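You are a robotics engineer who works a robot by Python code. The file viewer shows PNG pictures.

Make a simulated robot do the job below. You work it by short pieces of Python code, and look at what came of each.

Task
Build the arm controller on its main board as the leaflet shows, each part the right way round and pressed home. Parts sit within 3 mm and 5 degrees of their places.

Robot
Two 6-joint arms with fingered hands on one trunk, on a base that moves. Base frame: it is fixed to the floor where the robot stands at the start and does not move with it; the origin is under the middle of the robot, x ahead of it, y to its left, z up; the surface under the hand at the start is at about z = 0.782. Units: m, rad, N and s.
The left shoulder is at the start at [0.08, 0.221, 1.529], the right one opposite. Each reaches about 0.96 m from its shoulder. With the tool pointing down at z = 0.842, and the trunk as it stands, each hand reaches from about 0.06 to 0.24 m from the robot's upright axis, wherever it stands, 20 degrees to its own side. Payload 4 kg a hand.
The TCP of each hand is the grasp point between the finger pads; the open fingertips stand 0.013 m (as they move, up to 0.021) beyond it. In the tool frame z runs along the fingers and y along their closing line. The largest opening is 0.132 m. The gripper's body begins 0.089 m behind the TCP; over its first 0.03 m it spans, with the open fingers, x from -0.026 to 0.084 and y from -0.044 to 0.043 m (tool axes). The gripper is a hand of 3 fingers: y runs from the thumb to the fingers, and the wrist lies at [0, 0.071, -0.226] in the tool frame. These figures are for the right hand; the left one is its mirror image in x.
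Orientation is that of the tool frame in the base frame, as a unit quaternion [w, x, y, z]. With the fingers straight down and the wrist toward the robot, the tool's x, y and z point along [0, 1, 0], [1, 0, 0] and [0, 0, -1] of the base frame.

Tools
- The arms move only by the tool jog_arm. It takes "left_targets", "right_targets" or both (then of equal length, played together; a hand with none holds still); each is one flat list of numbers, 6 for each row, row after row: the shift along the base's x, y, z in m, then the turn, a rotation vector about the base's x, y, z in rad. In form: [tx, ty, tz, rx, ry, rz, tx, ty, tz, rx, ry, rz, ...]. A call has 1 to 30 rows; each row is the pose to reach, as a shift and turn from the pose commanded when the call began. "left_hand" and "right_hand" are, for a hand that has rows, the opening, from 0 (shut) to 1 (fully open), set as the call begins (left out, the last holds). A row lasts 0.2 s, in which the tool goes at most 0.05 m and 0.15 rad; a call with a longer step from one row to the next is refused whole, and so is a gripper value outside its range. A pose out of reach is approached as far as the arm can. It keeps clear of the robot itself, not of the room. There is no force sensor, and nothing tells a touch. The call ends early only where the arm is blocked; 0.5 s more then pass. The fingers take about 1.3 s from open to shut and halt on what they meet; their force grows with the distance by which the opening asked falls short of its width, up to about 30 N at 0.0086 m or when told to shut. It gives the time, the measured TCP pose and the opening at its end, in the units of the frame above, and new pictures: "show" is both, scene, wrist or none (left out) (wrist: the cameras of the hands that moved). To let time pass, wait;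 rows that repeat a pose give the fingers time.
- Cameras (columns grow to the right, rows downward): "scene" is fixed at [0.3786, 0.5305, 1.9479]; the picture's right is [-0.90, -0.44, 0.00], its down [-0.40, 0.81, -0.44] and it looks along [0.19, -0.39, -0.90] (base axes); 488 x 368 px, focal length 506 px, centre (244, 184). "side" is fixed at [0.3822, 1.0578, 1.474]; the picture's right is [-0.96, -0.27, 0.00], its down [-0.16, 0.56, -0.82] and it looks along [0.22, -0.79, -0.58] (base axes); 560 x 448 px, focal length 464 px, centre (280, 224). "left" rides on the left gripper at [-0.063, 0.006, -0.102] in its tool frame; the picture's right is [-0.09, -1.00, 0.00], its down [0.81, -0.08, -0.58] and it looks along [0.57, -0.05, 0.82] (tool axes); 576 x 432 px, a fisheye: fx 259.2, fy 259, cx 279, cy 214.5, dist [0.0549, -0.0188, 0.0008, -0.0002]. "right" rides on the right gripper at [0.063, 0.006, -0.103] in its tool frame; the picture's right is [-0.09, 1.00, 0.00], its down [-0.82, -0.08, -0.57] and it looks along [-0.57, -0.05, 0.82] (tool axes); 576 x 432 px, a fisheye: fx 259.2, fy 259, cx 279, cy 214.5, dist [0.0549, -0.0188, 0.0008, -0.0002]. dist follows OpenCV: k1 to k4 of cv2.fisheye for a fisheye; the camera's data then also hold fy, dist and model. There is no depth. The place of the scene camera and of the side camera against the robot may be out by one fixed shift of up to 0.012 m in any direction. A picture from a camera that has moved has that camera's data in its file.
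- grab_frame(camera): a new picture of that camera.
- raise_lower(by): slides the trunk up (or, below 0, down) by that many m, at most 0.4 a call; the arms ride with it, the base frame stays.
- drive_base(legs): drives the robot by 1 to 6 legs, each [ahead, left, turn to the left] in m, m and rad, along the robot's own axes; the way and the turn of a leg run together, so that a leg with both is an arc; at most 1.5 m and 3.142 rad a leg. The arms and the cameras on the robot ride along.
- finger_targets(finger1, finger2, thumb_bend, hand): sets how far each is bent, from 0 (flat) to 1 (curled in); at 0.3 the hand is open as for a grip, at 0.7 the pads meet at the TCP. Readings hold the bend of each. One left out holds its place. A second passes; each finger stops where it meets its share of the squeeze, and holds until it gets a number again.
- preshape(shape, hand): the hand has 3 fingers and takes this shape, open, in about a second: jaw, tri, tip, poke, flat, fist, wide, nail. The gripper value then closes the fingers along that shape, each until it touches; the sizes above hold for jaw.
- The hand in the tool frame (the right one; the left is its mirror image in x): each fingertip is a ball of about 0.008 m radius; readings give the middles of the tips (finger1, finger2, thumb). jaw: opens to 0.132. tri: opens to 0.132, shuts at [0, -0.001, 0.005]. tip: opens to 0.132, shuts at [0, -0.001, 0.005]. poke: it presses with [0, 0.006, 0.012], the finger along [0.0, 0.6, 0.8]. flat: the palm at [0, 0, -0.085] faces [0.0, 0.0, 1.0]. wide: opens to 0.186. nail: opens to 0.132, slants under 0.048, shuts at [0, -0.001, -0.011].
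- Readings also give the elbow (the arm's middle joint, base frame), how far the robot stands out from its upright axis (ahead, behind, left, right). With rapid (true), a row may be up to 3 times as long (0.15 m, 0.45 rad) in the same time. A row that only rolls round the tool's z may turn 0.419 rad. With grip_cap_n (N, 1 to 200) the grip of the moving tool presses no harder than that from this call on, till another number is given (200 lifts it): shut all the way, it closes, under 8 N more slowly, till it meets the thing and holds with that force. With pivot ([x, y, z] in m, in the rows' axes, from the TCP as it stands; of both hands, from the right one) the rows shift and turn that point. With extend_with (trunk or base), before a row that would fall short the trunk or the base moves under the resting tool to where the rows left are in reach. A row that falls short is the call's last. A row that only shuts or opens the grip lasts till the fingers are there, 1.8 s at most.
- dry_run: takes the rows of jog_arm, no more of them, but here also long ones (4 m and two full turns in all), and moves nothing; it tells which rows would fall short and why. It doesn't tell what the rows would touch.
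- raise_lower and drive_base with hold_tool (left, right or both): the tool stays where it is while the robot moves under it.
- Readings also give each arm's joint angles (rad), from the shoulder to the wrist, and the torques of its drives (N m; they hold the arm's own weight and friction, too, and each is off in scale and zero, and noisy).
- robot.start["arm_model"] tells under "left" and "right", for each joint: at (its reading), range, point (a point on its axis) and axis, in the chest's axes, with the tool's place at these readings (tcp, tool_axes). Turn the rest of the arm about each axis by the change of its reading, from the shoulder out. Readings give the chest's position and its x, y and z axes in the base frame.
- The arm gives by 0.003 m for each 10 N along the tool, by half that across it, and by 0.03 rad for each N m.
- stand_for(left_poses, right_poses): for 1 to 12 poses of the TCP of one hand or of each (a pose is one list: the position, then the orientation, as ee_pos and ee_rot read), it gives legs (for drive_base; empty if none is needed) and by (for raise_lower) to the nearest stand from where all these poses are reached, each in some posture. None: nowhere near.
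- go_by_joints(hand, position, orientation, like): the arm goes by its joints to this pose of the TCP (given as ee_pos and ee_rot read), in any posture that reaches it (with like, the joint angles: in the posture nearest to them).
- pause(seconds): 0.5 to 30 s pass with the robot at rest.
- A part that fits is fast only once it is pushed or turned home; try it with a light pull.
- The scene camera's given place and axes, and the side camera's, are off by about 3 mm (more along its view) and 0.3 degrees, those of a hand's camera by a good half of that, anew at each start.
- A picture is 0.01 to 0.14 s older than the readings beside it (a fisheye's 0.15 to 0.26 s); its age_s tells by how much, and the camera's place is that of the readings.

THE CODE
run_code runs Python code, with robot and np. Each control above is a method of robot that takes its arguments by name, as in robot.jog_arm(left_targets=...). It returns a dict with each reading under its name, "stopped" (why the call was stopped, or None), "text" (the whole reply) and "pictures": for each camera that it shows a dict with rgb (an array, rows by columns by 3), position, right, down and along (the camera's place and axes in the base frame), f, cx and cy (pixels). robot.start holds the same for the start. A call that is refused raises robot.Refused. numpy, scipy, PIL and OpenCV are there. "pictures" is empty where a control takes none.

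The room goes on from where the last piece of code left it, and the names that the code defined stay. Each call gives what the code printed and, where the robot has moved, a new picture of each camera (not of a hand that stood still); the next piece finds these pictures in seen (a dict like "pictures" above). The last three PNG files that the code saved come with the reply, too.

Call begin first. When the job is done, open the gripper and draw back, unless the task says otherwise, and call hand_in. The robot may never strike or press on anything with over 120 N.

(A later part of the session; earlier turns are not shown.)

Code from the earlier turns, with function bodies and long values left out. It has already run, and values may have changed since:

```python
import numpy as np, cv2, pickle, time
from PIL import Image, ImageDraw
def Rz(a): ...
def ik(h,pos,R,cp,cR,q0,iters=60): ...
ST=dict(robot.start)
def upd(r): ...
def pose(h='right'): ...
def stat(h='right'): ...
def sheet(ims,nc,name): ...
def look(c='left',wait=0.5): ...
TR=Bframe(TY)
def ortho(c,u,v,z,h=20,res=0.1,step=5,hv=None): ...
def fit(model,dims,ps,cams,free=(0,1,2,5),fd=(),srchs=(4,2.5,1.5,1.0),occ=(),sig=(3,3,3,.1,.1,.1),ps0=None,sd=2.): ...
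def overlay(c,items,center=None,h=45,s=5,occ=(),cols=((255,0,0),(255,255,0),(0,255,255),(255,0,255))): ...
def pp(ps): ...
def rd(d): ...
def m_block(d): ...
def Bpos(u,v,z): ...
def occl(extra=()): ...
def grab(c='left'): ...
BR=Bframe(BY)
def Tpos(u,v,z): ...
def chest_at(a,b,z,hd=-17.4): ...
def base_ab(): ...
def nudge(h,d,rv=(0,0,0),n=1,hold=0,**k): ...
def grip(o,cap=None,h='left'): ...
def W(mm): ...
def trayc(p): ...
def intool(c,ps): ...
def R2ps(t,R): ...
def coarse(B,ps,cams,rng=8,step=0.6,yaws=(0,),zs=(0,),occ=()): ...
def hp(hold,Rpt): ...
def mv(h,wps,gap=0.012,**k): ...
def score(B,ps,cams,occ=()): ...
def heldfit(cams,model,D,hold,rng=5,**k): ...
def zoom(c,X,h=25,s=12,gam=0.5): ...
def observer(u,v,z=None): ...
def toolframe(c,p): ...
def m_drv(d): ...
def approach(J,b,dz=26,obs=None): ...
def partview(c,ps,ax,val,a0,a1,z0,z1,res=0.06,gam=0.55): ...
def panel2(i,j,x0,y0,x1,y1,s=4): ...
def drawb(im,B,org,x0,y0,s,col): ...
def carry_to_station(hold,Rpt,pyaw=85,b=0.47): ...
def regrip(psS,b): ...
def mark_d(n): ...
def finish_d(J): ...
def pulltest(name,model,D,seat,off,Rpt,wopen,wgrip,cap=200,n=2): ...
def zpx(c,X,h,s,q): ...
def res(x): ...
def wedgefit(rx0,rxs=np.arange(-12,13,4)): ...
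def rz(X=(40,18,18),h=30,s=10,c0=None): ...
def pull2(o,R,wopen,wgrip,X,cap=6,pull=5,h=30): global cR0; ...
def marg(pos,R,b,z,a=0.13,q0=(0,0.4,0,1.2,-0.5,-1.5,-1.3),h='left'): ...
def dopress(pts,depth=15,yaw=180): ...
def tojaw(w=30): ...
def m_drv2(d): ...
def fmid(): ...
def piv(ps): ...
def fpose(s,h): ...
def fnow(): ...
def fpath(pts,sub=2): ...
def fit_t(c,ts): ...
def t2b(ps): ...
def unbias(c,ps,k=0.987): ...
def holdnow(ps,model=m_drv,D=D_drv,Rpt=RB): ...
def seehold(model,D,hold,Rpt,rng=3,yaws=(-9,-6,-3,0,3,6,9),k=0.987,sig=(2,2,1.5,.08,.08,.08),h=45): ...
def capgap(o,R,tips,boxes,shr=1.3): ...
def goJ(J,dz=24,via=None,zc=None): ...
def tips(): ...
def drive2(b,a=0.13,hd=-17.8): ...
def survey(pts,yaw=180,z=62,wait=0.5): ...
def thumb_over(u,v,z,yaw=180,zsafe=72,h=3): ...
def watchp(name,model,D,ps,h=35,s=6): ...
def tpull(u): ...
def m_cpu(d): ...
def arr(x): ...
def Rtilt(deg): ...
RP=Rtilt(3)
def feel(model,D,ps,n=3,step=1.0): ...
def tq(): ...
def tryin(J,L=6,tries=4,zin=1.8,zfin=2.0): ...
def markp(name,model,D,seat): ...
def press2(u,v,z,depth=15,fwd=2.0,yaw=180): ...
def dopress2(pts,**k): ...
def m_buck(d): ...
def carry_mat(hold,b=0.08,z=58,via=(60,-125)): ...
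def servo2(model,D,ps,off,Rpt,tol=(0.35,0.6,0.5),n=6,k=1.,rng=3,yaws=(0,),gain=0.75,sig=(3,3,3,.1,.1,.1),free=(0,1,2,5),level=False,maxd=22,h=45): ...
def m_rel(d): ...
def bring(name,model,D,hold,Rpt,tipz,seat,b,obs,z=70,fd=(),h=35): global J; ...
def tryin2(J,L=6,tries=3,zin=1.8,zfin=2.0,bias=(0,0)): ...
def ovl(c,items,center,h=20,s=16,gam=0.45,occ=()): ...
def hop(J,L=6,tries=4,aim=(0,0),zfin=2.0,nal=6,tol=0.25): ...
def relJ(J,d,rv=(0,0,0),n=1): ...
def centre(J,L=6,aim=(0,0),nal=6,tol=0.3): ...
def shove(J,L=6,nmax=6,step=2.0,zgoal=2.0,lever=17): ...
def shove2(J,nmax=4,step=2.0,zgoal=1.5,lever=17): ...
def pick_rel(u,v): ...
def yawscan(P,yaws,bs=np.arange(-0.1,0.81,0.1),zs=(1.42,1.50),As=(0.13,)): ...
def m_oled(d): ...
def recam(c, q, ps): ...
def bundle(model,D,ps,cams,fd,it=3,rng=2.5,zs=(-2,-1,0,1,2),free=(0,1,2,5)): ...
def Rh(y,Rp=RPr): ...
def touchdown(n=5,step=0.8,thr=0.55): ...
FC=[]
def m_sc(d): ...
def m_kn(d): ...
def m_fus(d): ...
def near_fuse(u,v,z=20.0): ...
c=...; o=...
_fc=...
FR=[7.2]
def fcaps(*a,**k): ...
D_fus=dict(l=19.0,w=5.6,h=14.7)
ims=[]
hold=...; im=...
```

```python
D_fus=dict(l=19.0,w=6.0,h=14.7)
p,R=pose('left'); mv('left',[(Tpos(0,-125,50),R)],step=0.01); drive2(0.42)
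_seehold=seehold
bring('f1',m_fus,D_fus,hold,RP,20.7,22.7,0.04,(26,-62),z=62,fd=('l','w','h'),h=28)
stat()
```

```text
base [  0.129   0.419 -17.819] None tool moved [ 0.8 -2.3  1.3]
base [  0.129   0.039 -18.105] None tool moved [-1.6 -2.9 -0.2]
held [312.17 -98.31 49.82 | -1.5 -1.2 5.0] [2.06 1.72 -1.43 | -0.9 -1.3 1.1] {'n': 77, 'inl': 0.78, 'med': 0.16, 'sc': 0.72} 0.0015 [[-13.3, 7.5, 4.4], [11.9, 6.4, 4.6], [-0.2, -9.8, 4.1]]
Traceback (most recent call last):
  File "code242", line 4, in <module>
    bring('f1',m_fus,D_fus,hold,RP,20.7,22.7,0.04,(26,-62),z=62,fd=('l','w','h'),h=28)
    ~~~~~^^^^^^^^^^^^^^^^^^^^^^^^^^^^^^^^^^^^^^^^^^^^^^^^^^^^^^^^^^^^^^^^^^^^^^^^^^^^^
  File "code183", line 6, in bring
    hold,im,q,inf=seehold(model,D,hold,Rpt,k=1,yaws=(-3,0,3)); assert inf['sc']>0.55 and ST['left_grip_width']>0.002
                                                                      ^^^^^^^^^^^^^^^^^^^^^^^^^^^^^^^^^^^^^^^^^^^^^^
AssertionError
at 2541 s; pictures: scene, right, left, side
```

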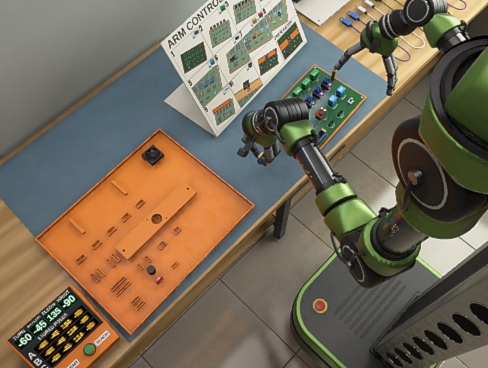

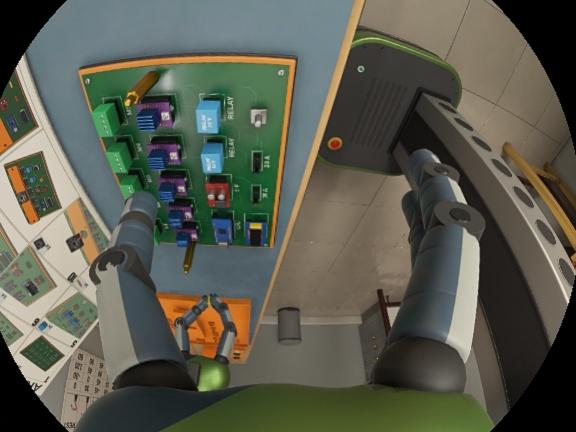

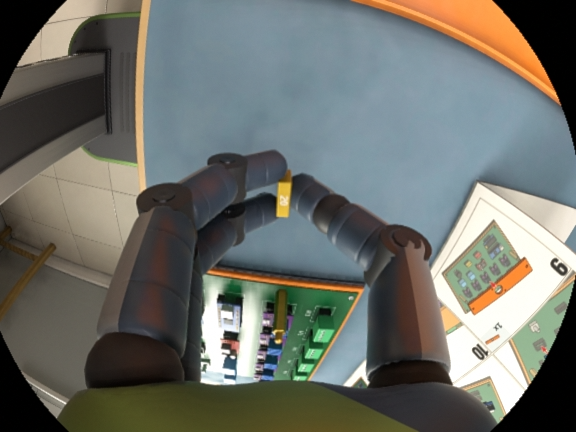

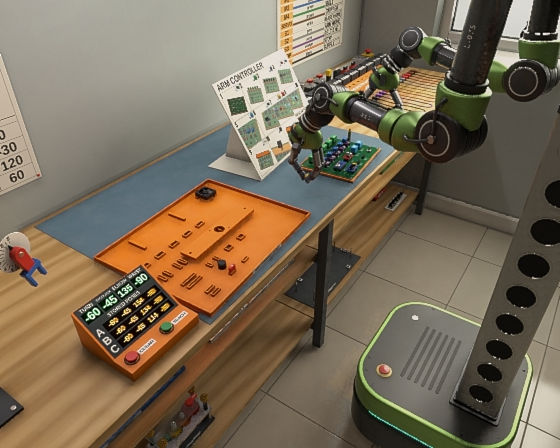

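```python
c=trayc(look()); o,R=toolframe(c,c['raw']); print(ST['left_grip_width'],(np.array(ST['left_fingertips'])*1000).round(1).tolist())
im0=zoom(c,o+R@np.array([0,0,6.]),30,9,0.7)
observer(26,-62)
c=trayc(look()); o,R=toolframe(c,c['raw']); print(ST['left_grip_width'],(np.array(ST['left_fingertips'])*1000).round(1).tolist())
sheet([im0,zoom(c,o+R@np.array([0,0,6.]),30,9,0.7)],2,'a.png')
```

```text
0.0015 [[-13.3, 7.5, 4.4], [11.9, 6.4, 4.6], [-0.2, -9.8, 4.1]]
0.0015 [[-13.3, 7.5, 4.4], [11.9, 6.4, 4.6], [-0.2, -9.8, 4.1]]
at 2543 s; pictures: scene, right, side, a.png
```

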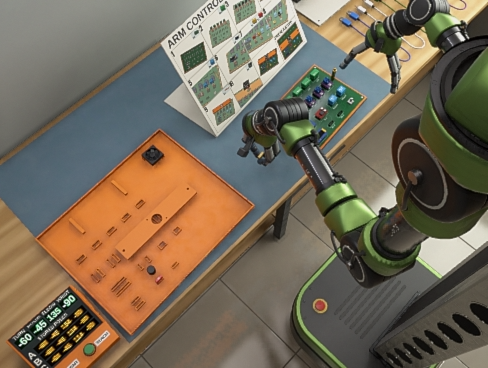

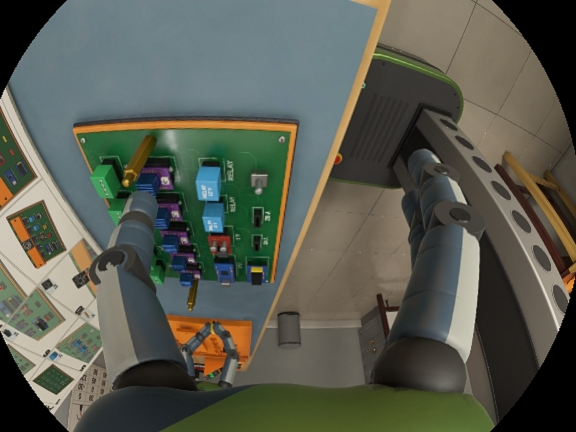

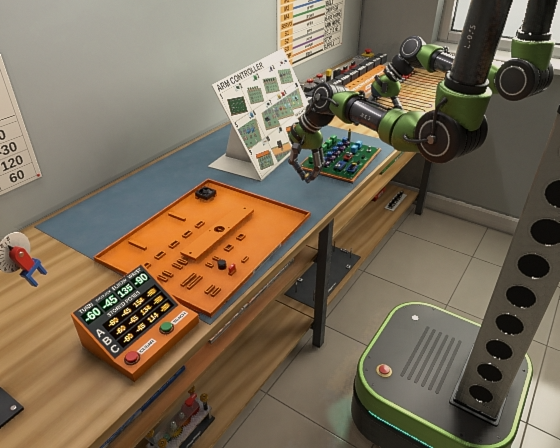

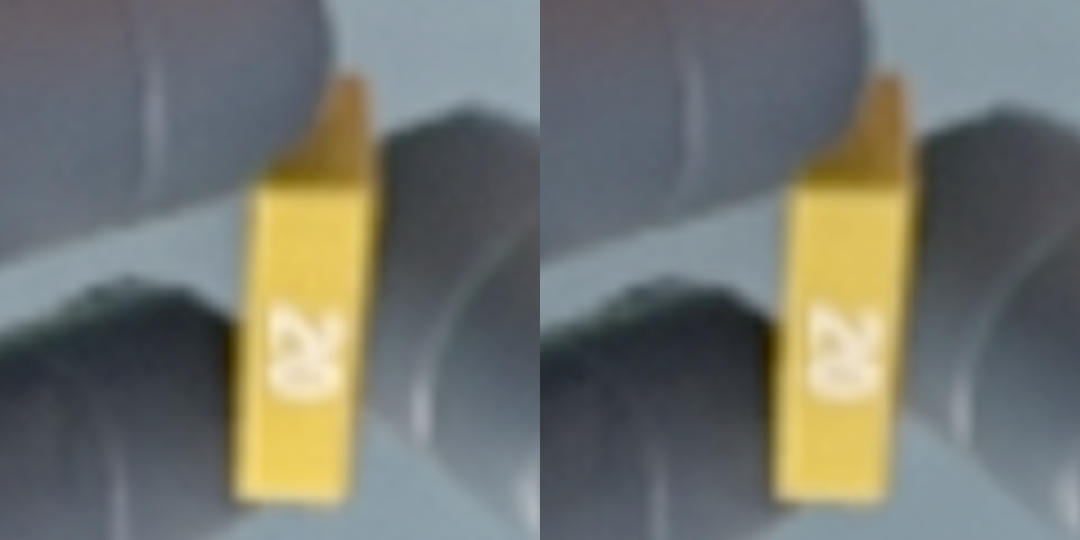

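```python
hold=(np.array([1.0,-1.7,-0.3]),hold[1])
J=Job('f1',m_fus,D_fus,hold,RP,20.7,22.7); J.kw=dict(sig=(2,2,2,.04,.02,.05))
R=hold[1].T; o=np.array([*J.uv,22.7])-R@hold[0]; print('gap',capgap(o,R,ST['left_fingertips'],occl(),shr=-1),marg(Bpos(*o),BR@R,0.04,1.48))
goJ(J,20,zc=Bpos(0,0,70)[2]); J.cmd(12,rot=0.8); J.n=0; J.see()
q,d,inf=fit(m_fus,D_fus,J.ps,[J.cl,J.cr],free=(0,1,2,3,4,5),fd=('l','w','h'),occ=occl(),srchs=(1.5,1.2,1,1)); print(pp(q),rd(d),inf)
sheet([overlay(c,[(m_fus(d),q)],center=q[:3]-[0,0,10],h=28,s=12) for c in(J.cl,J.cr)],2,'a.png'); print(tips())
```

```text
gap [29.8 29.6  4.4] (0.87, array([-0.94,  0.32,  0.  ,  1.09, -0.6 , -1.13, -1.92]))
  f1 tip err [-0.01 -2.73] dz 21.45 ang [-1.2  0.6  4.8] | cmd err [-0.01 -2.73] dz 21.5| inl 0.81 hold [0.23 1.54 1.76 | -0.6 0.1 2.8]
  f1 tip err [-0.2  -0.07] dz 12.54 ang [5.  0.1 5.8] | cmd err [-0.2  -0.07] dz 12.6| inl 0.65 hold [-0.02 -0.04 2.79 | 4.6 -0.0 7.5]
[26.03 -67.95 35.06 | 5.0 -3.4 6.8] {'l': 18.34, 'w': 5.74, 'h': 14.41} {'n': 164, 'inl': 0.73, 'med': 0.13}
[[8.5, 4.9], [6.4, 4.6], [-8.3, 2.9]]
at 2550 s; pictures: scene, left, side, a.png
```

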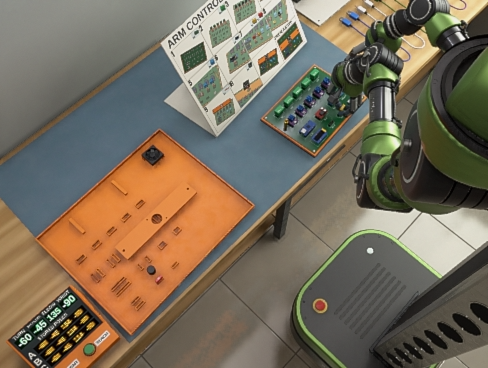

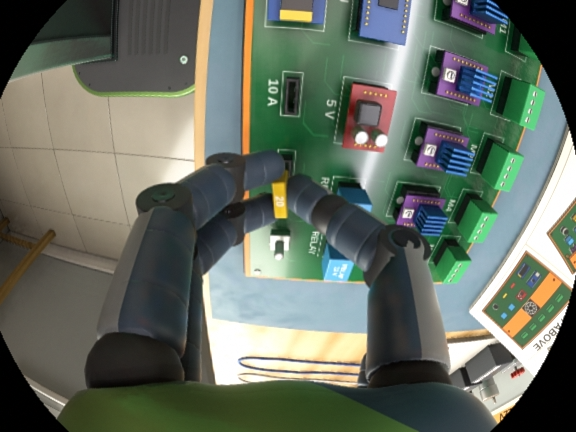

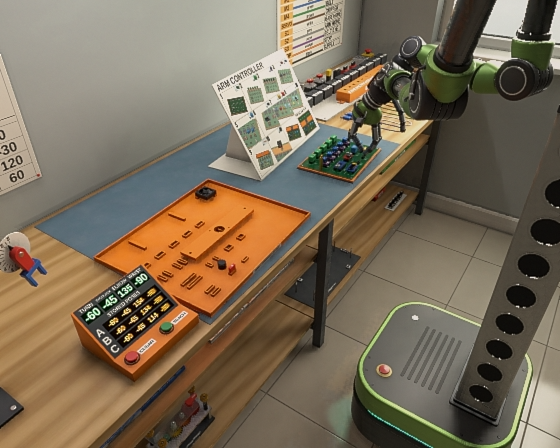

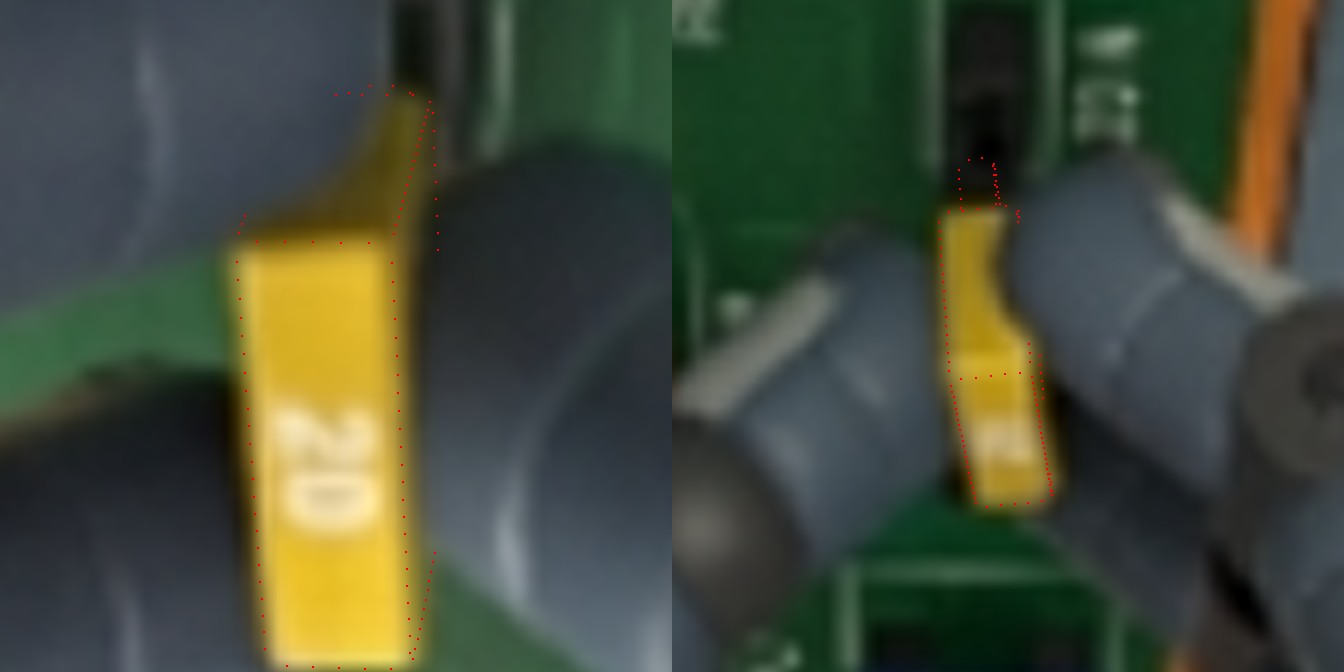

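```python
J.kw=dict(sig=(2,2,2,.08,.02,.12))
relJ(J,np.r_[-J.err*0.8,8.5-J.dz],-0.9*np.radians(J.ang),3); J.see()
print(tips(),ST['left_grip_width'],{k:v for k,v in ST.items() if 'bend' in k})
sheet([overlay(c,[(m_fus(D_fus),J.ps)],center=J.ps[:3]-[0,0,10],h=28,s=12) for c in(J.cl,J.cr)],2,'a.png')
```

```text
f1 tip err [0.05 0.38] dz 6.97 ang [-0.2  0.4  0.3] | cmd err [-0.08  0.16] dz 9.8| inl 0.61 hold [0.70 0.06 1.90 | 3.9 0.4 7.4]
[[8.5, 4.9], [6.4, 4.6], [-8.3, 2.9]] 0.0015 {'left_bend': [0.7, 0.71, 0.69], 'right_bend': [0.3, 0.3, 0.3]}
at 2551 s; pictures: scene, left, side, a.png
```

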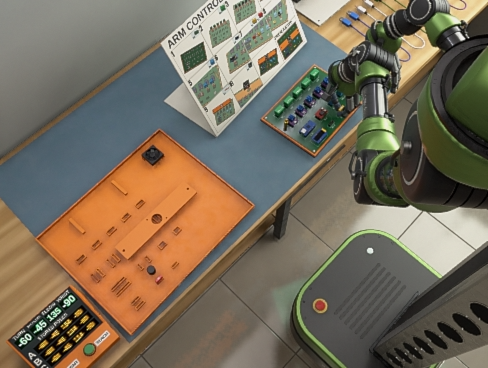

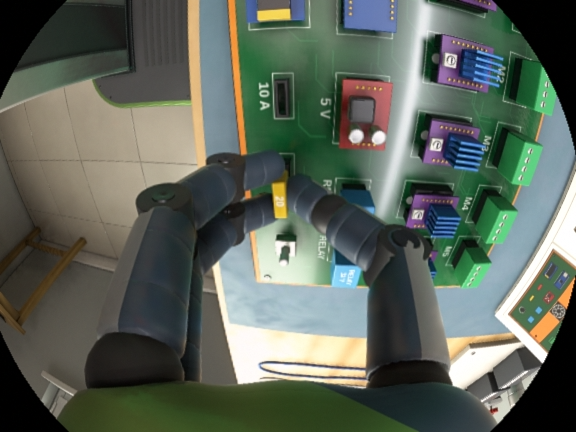

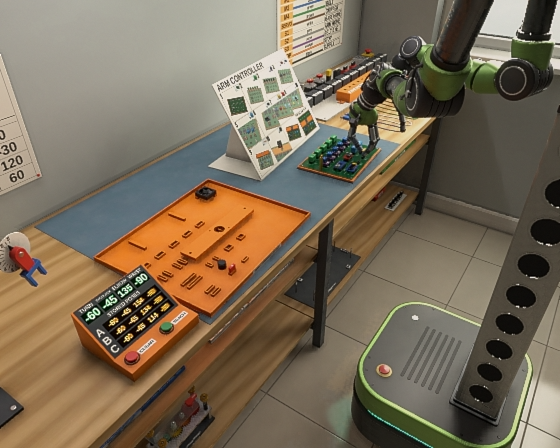

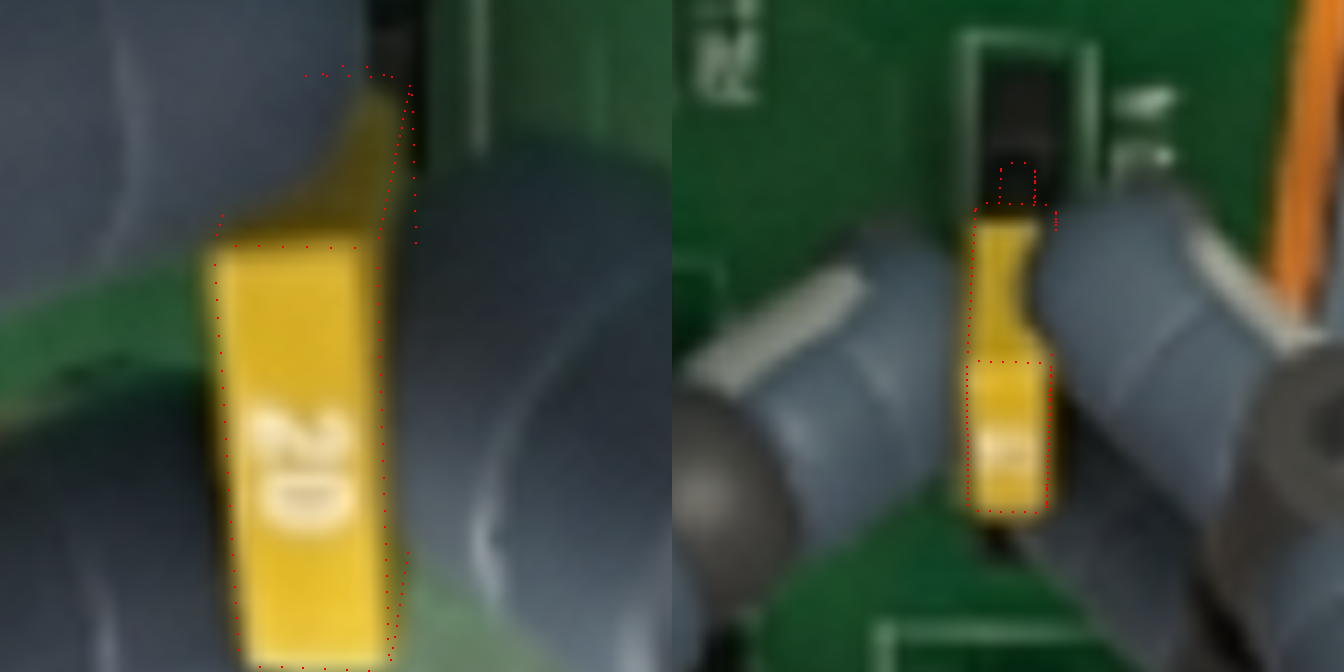

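```python
res=[]
for h0 in(12,13,14):
    for dz in(0,0.7):
        q,d,inf=fit(m_block,dict(D_fus,h=h0),J.ps+[0,0,dz,0,0,0],[J.cl,J.cr],free=(0,1,2,3,5),fd=('l','w','h'),occ=occl(),srchs=(1.5,1.2,1,1)); s=score(m_block(d),q,[J.cl,J.cr],occl()); print(pp(q),rd(d),inf,round(s,2)); res.append((s,q,d))
s,q,d=max(res,key=lambda x:x[0])
sheet([ovl(c,[(m_fus(d),q)],q[:3]-[0,0,10],h=26,s=14,gam=0.55) for c in(J.cl,J.cr)],2,'a.png')
```

```text
[26.17 -65.69 29.71 | 0.7 0.4 0.9] {'l': 19.0, 'w': 5.62, 'h': 13.06} {'n': 158, 'inl': 0.81, 'med': 0.2} 0.71
[26.16 -65.68 29.76 | 0.5 0.4 0.9] {'l': 18.93, 'w': 5.64, 'h': 13.16} {'n': 156, 'inl': 0.81, 'med': 0.19} 0.72
[26.16 -65.68 29.74 | 0.7 0.4 0.9] {'l': 18.95, 'w': 5.62, 'h': 13.13} {'n': 158, 'inl': 0.81, 'med': 0.19} 0.72
[26.15 -65.67 29.78 | 0.6 0.4 0.8] {'l': 18.92, 'w': 5.62, 'h': 13.18} {'n': 160, 'inl': 0.82, 'med': 0.2} 0.71
[26.15 -65.68 29.77 | 0.7 0.4 0.9] {'l': 18.94, 'w': 5.62, 'h': 13.18} {'n': 159, 'inl': 0.82, 'med': 0.2} 0.72
[26.15 -65.68 29.80 | 0.7 0.4 0.9] {'l': 18.9, 'w': 5.62, 'h': 13.22} {'n': 159, 'inl': 0.81, 'med': 0.2} 0.73
at 2551 s; pictures: a.png
```

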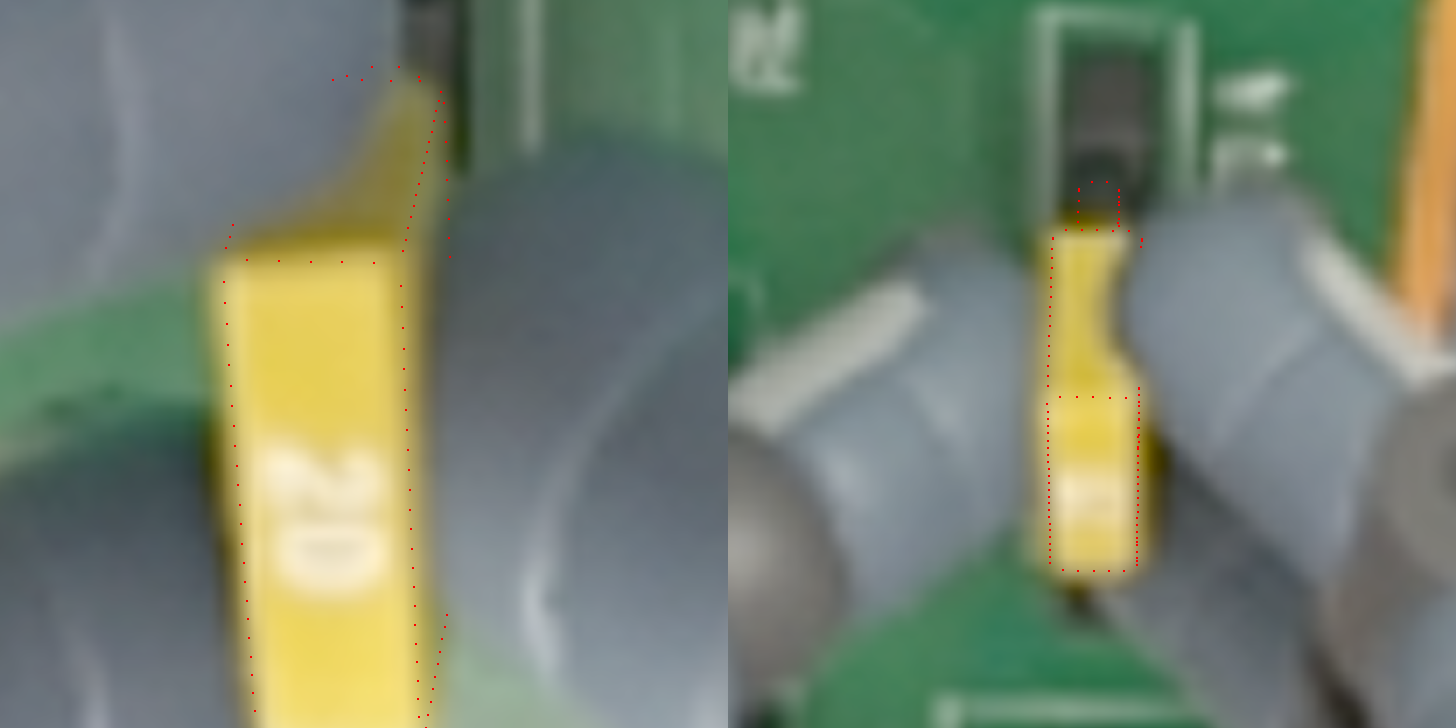

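```python
D_fus=dict(l=19.0,w=5.62,h=13.1)
hold=intool(J.cl,q); J=Job('f1',m_block,D_fus,hold,RP,19.1,21.2); J.kw=dict(sig=(2,2,2,.08,.004,.12)); J.est=None; J.n=0; J.see(rng=1.5)
print(centre(J,aim=(0.0,0.0),nal=6,tol=0.25)); print(tips())
sheet([ovl(c,[(m_fus(D_fus),J.ps)],J.ps[:3]-[0,0,10],h=26,s=12,gam=0.55) for c in(J.cl,J.cr)],2,'a.png')
```

```text
f1 tip err [0.01 0.62] dz 8.44 ang [0.8 0.4 1.2] | cmd err [0.01 0.62] dz 8.4| inl 0.80 hold [0.68 -0.06 1.92 | 4.9 0.4 8.3]
  f1 tip err [-0.2   1.44] dz 7.44 ang [ 3.7  0.1 -0.9] | cmd err [0.01 0.62] dz 8.4| inl 0.60 hold [0.08 -0.09 1.80 | 8.3 0.4 7.3]
  f1 tip err [0.07 1.34] dz 7.42 ang [4.1 0.2 1.3] | cmd err [0.01 0.62] dz 8.4| inl 0.57 hold [0.10 -0.74 1.84 | 11.7 0.3 8.5]
  f1 tip err [-1.09  0.59] dz 7.06 ang [1.8 0.1 1. ] | cmd err [0.01 0.62] dz 8.4| inl 0.65 hold [0.07 -0.60 1.87 | 12.7 0.2 9.2]
  f1 tip err [-0.32 -0.43] dz 6.41 ang [ 1.  -0.2 -0.2] | cmd err [0.01 0.62] dz 8.4| inl 0.57 hold [-0.37 -0.59 1.75 | 13.4 0.2 8.9]
  f1 tip err [0.73 0.48] dz 7.52 ang [ 1.2 -0.2  0.3] | cmd err [0.01 0.62] dz 8.4| inl 0.55 hold [-0.13 -0.54 1.61 | 13.6 0.1 9.4]
  f1 tip err [ 0.28 -0.62] dz 7.24 ang [-1.6 -0.3  0.7] | cmd err [0.01 0.62] dz 8.4| inl 0.57 hold [-0.11 -0.39 2.07 | 10.8 0.0 9.8]
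None
[[-1.2, 2.4], [6.1, 4.4], [-4.0, 2.8]]
at 2560 s; pictures: scene, left, side, a.png
```

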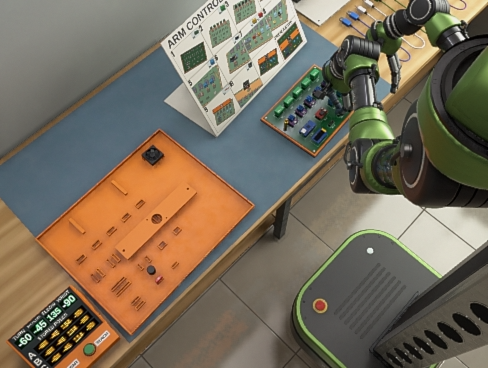

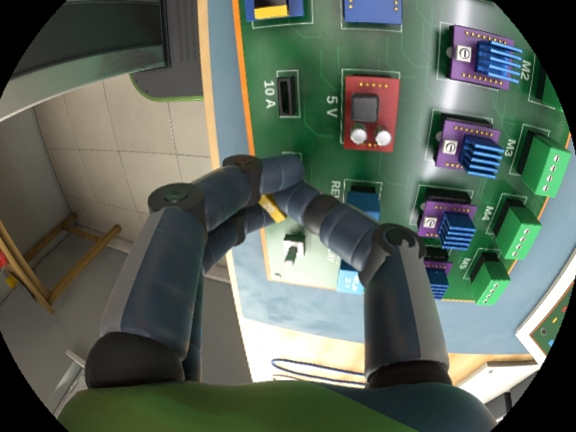

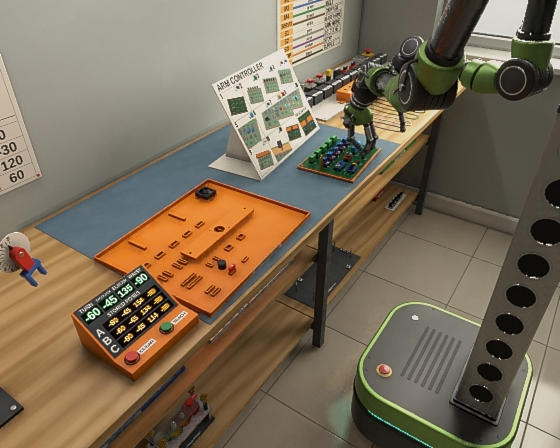

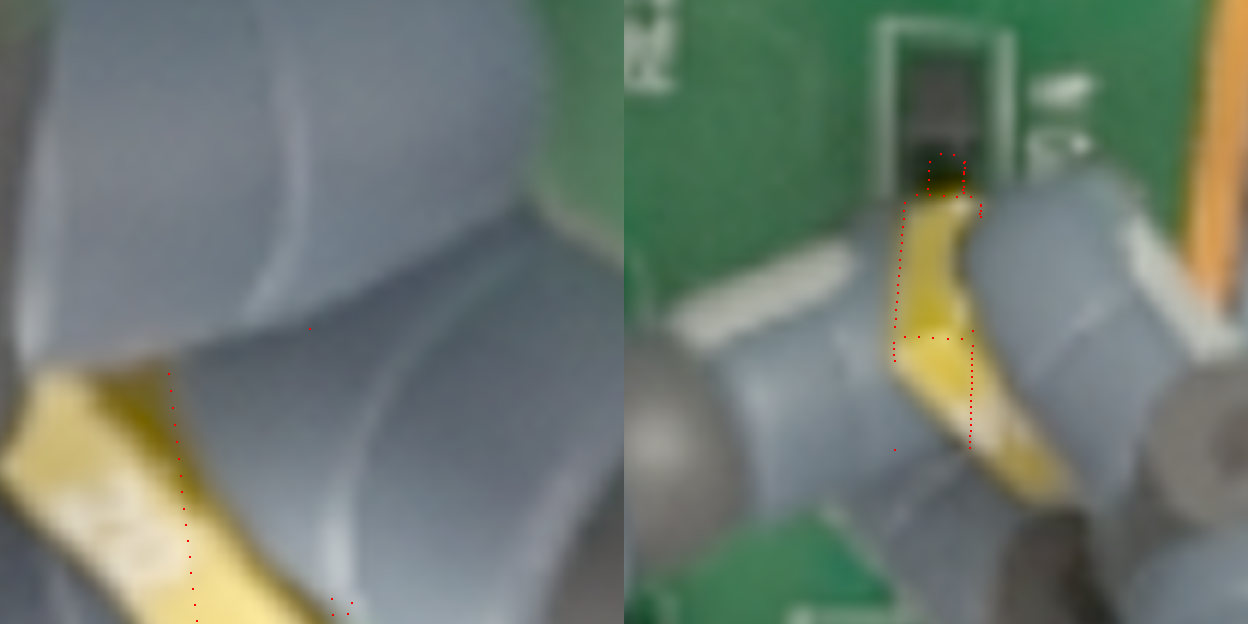

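```python
o,R=toolframe(J.cl,J.cl['raw']); print('tool',o.round(1),pp(R2ps(o,R@RP)),(np.array(ST['left_fingertips'])*1000).round(1).tolist(),ST['left_bend'])
res=[]
for yaw in(30,40,50):
  for rx in(-0.15,0,0.15):
    p0=np.array([*(o+R@np.array([3,2.,-2.])),rx,0,np.radians(yaw)])
    p=coarse(m_block(D_fus),p0,[J.cl,J.cr],4,0.7,yaws=(-4,0,4),zs=(-2,0,2),occ=occl())
    q,d,inf=fit(m_block,D_fus,p,[J.cl,J.cr],free=(0,1,2,3,4,5),occ=occl(),srchs=(2,1.5,1,1),sig=(3,3,3,.2,.2,.2)); s=score(m_block(D_fus),q,[J.cl,J.cr],occl()); res.append((s*inf['n']**0.5,q,inf,s))
res.sort(key=lambda x:-x[0])
for r in res[:5]: print(pp(r[1]),r[2],round(r[3],2))
q=res[0][1]; print(hp(intool(J.cl,q),RP))
sheet([ovl(c,[(m_fus(D_fus),q)],q[:3]-[0,0,6],h=36,s=9,gam=0.6) for c in(J.cl,J.cr)],2,'a.png')
```

```text
tool [ 26.4 -66.2  26.3] [26.37 -66.24 26.34 | -12.1 -2.4 -9.1] [[-11.4, -1.2, 2.4], [12.2, 6.1, 4.4], [-0.2, -4.0, 2.8]] [0.74, 0.71, 0.74]
[29.09 -70.60 30.75 | 1.1 5.0 34.2] {'n': 109, 'inl': 0.74, 'med': 0.17} 0.76
[29.09 -70.61 30.77 | 1.2 5.0 34.3] {'n': 110, 'inl': 0.73, 'med': 0.18} 0.75
[29.10 -70.59 30.76 | 0.7 5.0 34.3] {'n': 110, 'inl': 0.72, 'med': 0.2} 0.75
[29.10 -70.59 30.77 | 0.9 5.0 34.3] {'n': 110, 'inl': 0.74, 'med': 0.19} 0.75
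[29.10 -70.59 30.76 | 0.6 5.0 34.3] {'n': 110, 'inl': 0.73, 'med': 0.18} 0.74
[3.54 -4.70 3.36 | 11.5 -1.6 43.8]
at 2560 s; pictures: a.png
```

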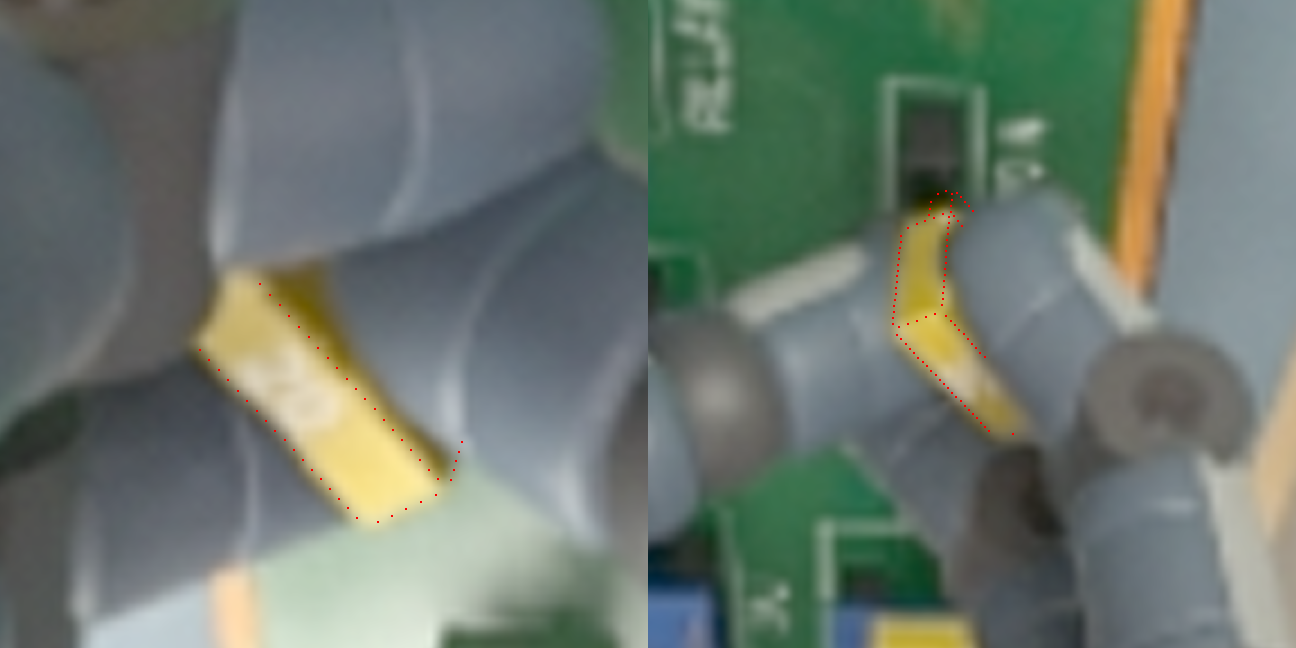

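```python
hold=intool(J.cl,q); holdY=hold
R=hold[1].T; o=np.array([26,-66.05,21.2])-R@hold[0]; print('tool',o.round(1),pp(R2ps(o,R@RP)))
for dz in(0,3,6): print(dz,capgap(o+[0,0,dz],R,ST['left_fingertips'],occl(),shr=-1))
print('tips board',[(o+R@np.array(t)*1000).round(1) for t in ST['left_fingertips']])
for b in(0.04,0.1,0.15,0.2,0.25,0.3):
    print(b,[(z,marg(Bpos(*o),BR@R,b,z,q0=ST['left_joint angles'])[0]) for z in(1.42,1.45,1.48,1.51)],marg(Bpos(*o),BR@R,b,1.45,q0=ST['left_joint angles'])[1])
print(ST['left_joint angles'],base_ab())
```

```text
tool [ 26.6 -61.   16.7] [26.59 -61.00 16.72 | -9.5 -6.7 -43.8]
0 [10.9 30.3 -4.4]
3 [11.2 30.3 -2. ]
6 [11.9 30.3  0.6]
tips board [array([ 19. , -53. ,  12.8]), array([ 30.9, -74.6,  15.2]), array([ 29. , -58.7,  13.1])]
0.04 [(1.42, -1), (1.45, -1), (1.48, -1), (1.51, -1)] [-0.78  0.34  0.    1.15  0.07 -1.   -3.  ]
0.1 [(1.42, 0.05), (1.45, 0.05), (1.48, 0.05), (1.51, 0.03)] [-0.86  0.49  0.    0.91  0.03 -0.91 -2.95]
0.15 [(1.42, 0.12), (1.45, 0.12), (1.48, -1), (1.51, -1)] [-0.92  0.69  0.    0.57 -0.   -0.76 -2.88]
0.2 [(1.42, -1), (1.45, -1), (1.48, -1), (1.51, -1)] [-0.97  0.78  0.    0.43 -0.03 -0.72 -2.81]
0.25 [(1.42, -1), (1.45, -1), (1.48, -1), (1.51, -1)] [-1.01  0.81  0.    0.43 -0.05 -0.74 -2.77]
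0.3 [(1.42, -1), (1.45, -1), (1.48, -1), (1.51, -1)] [-1.05  0.84  0.    0.43 -0.06 -0.76 -2.73]
[-0.834, 0.353, 0.0, 1.077, -0.3, -1.094, -2.283] (np.float64(0.1292862), np.float64(0.039111099999999996), np.float64(-18.105466326134014))
at 2560 s; pictures: none, as the robot has not moved
```

```python
Image.fromarray(ortho(FC[4],-120,-55,5.3,h=90,res=0.12,step=10,hv=90)).save('b.png')
Image.fromarray(ortho(FC[2],-120,-55,5.3,h=90,res=0.15,step=10,hv=90)).save('c.png')
print(FC[4]['position'],FC[2]['position'])
```

```text
[-121.439   -75.2827  162.3891] [-172.9071 -120.5941  161.393 ]
at 2560 s; pictures: b.png, c.png
```

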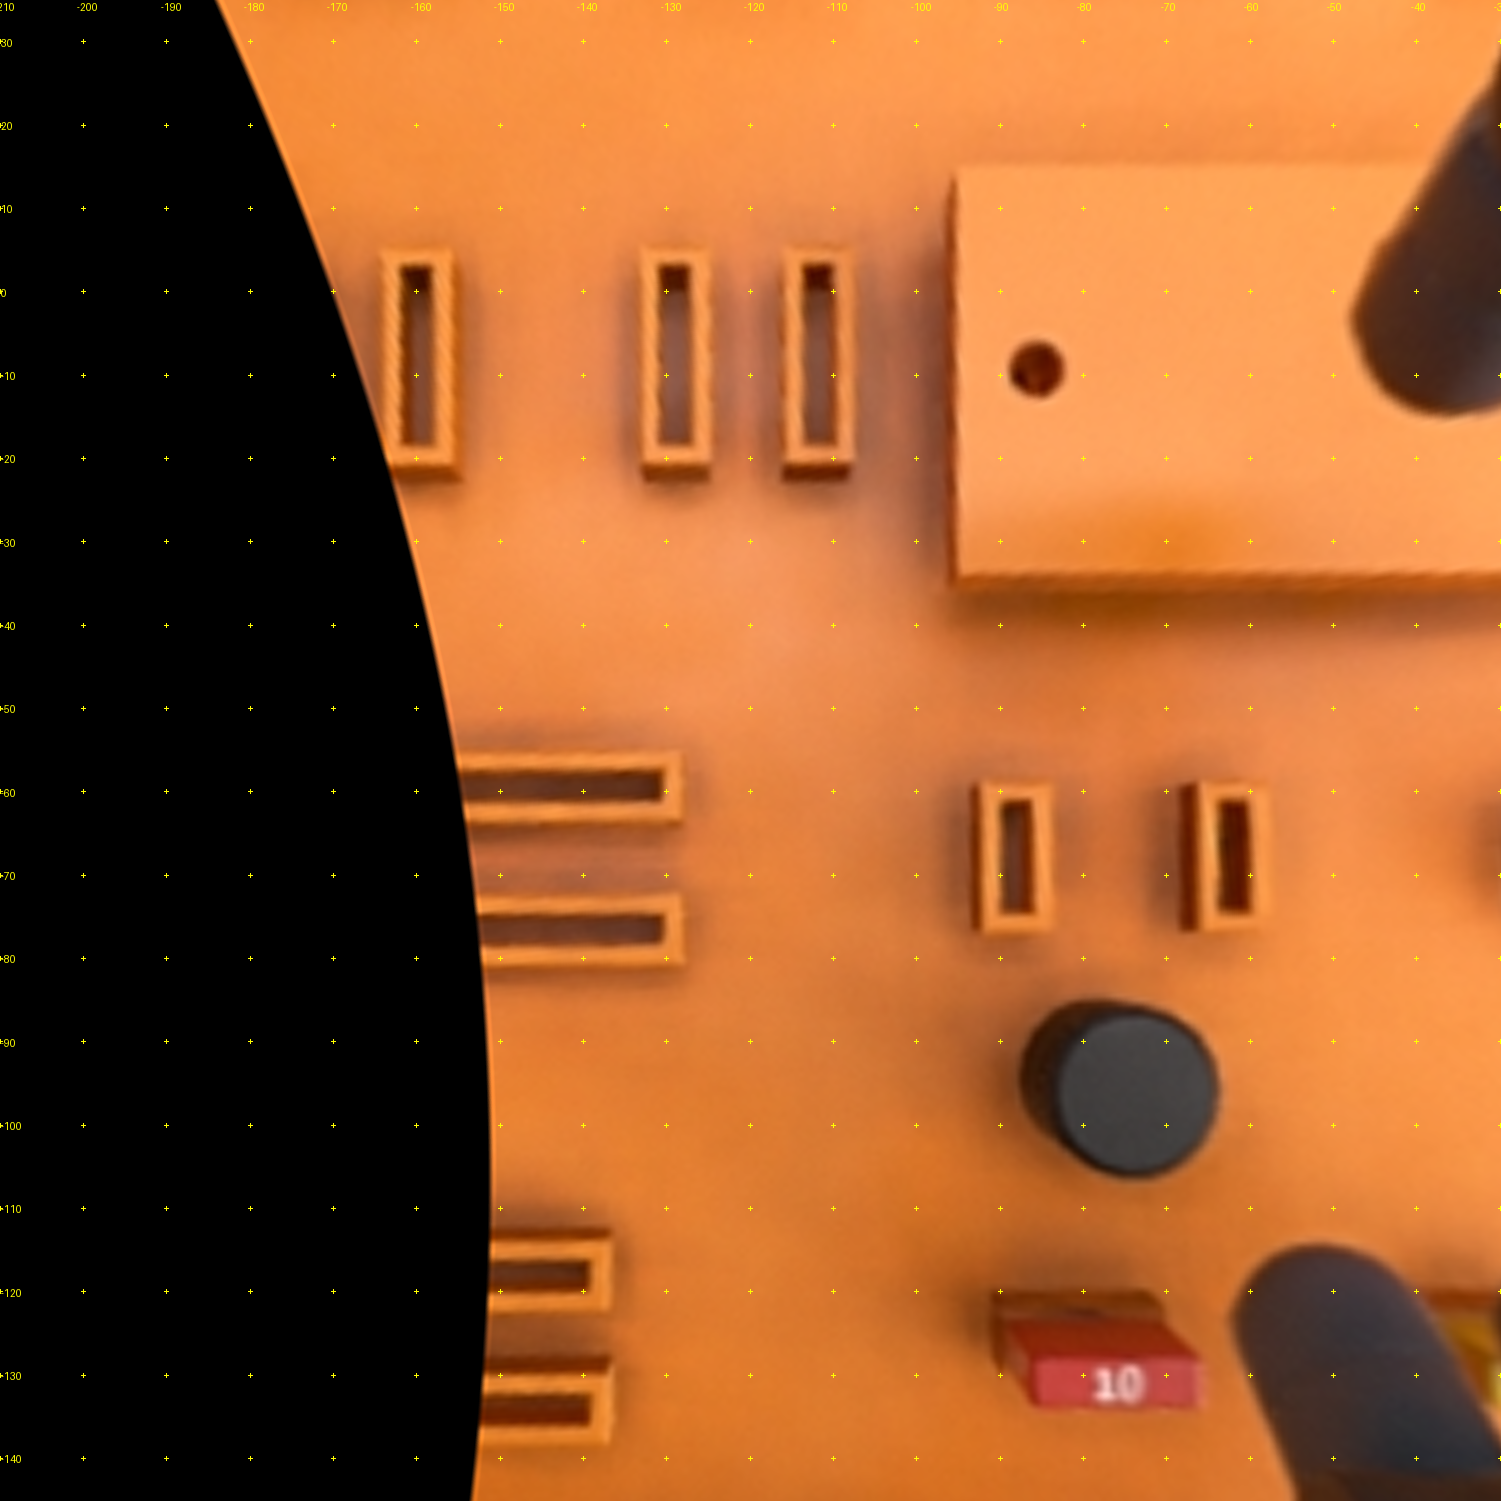

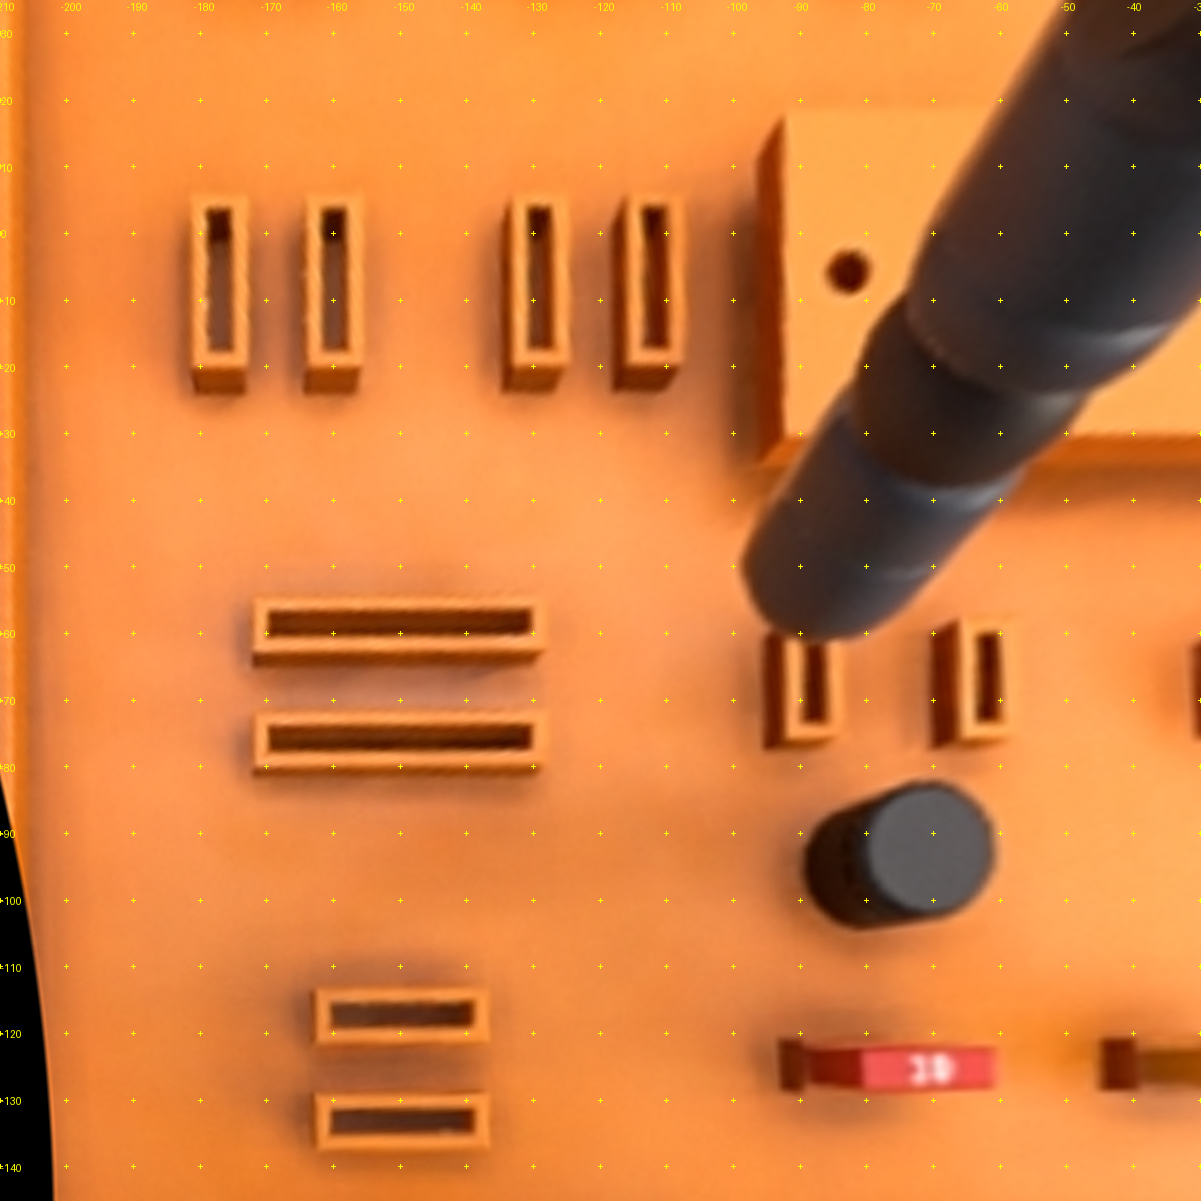

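```python
R=TR@hold[1].T; P=Tpos(-30.1,-125.6,22)-R@hold[0]/1000
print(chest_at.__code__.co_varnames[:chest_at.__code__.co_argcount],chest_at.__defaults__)
q0=np.array([-0.92,0.69,0,0.57,0,-0.76,-2.88])
for hd in(-17.8,-25,-30):
    for a in(0.10,0.13):
        out=[]
        for b in(0.6,0.65,0.7,0.75):
            for z in(1.42,1.46):
                cp,cR=chest_at(a,b,z,hd); qq,e,m=ik('left',P,R,cp,cR,q0,150); out.append((b,z,round(m,2) if e<1e-3 else -1))
        print(hd,a,out)
print({k:v for k,v in ST.items() if 'stand' in k or 'out' in k})
```

```text
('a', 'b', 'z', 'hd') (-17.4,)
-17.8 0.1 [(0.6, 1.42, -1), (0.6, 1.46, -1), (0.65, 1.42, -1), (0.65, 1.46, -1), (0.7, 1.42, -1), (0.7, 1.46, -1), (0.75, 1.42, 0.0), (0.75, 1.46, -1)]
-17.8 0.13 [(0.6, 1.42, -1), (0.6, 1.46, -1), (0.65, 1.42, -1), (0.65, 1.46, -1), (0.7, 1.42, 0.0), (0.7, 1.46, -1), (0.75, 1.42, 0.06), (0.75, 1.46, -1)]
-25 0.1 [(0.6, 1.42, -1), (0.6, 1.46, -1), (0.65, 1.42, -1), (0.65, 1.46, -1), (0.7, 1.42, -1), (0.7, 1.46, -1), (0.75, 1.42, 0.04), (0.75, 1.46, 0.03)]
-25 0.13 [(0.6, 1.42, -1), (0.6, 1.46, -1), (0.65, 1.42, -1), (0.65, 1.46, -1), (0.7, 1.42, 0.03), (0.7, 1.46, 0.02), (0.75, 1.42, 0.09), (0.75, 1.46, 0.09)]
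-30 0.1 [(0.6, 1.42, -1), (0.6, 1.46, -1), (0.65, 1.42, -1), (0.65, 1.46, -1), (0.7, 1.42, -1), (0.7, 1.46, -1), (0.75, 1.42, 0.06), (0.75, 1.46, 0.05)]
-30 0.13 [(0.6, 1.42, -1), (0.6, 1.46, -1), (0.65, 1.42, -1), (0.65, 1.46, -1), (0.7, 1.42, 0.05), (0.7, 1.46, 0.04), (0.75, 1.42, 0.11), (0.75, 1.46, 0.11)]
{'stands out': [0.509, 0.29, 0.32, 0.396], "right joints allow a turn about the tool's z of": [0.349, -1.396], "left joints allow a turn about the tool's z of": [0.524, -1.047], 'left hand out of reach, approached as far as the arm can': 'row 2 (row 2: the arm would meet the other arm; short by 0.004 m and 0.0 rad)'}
at 2560 s; pictures: none, as the robot has not moved
```

```python
p,R=pose('left'); mv('left',[(p*[1,1,0]+[0,0,Bpos(0,0,58)[2]],R)],step=0.012)
def Rh(y): return TR@Rz(np.radians(y))@hold[1].T
mv('left',[(Bpos(-60,-80,58),Rh(50)),(Tpos(320,-105,60),Rh(60)),(Tpos(310,-100,24),Rh(60))],step=0.025,astep=0.07)
KW=dict(k=1,yaws=(-12,-8,-4,0,4,8,12),h=30,sig=(1.5,1.5,.5,.03,.03,.15))
hold,im0,q,inf=seehold(m_block,D_fus,hold,RP,**KW)
upd(robot.finger_targets(finger2=0.72,hand='left')); print(ST['left_bend'])
hold,im1,q,inf=seehold(m_block,D_fus,hold,RP,**KW)
sheet([im0,im1],2,'a.png')
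```

```text
held [313.15 -103.07 29.49 | -3.6 0.2 61.9] [2.87 -3.61 3.65 | 7.8 -1.9 45.6] {'n': 39, 'inl': 0.97, 'med': 0.12, 'sc': 0.93} 0.0 [[-11.4, -1.2, 2.4], [12.2, 6.1, 4.4], [-0.2, -4.5, 1.6]]
[0.74, 0.7, 0.72]
held [314.52 -105.47 29.50 | -3.7 0.2 57.2] [3.47 -6.16 3.15 | 7.7 -1.0 40.9] {'n': 39, 'inl': 0.97, 'med': 0.1, 'sc': 0.92} 0.0 [[-11.4, -1.2, 2.4], [12.0, 8.6, 4.1], [-0.2, -3.2, 2.3]]
at 2566 s; pictures: scene, left, side, a.png
```

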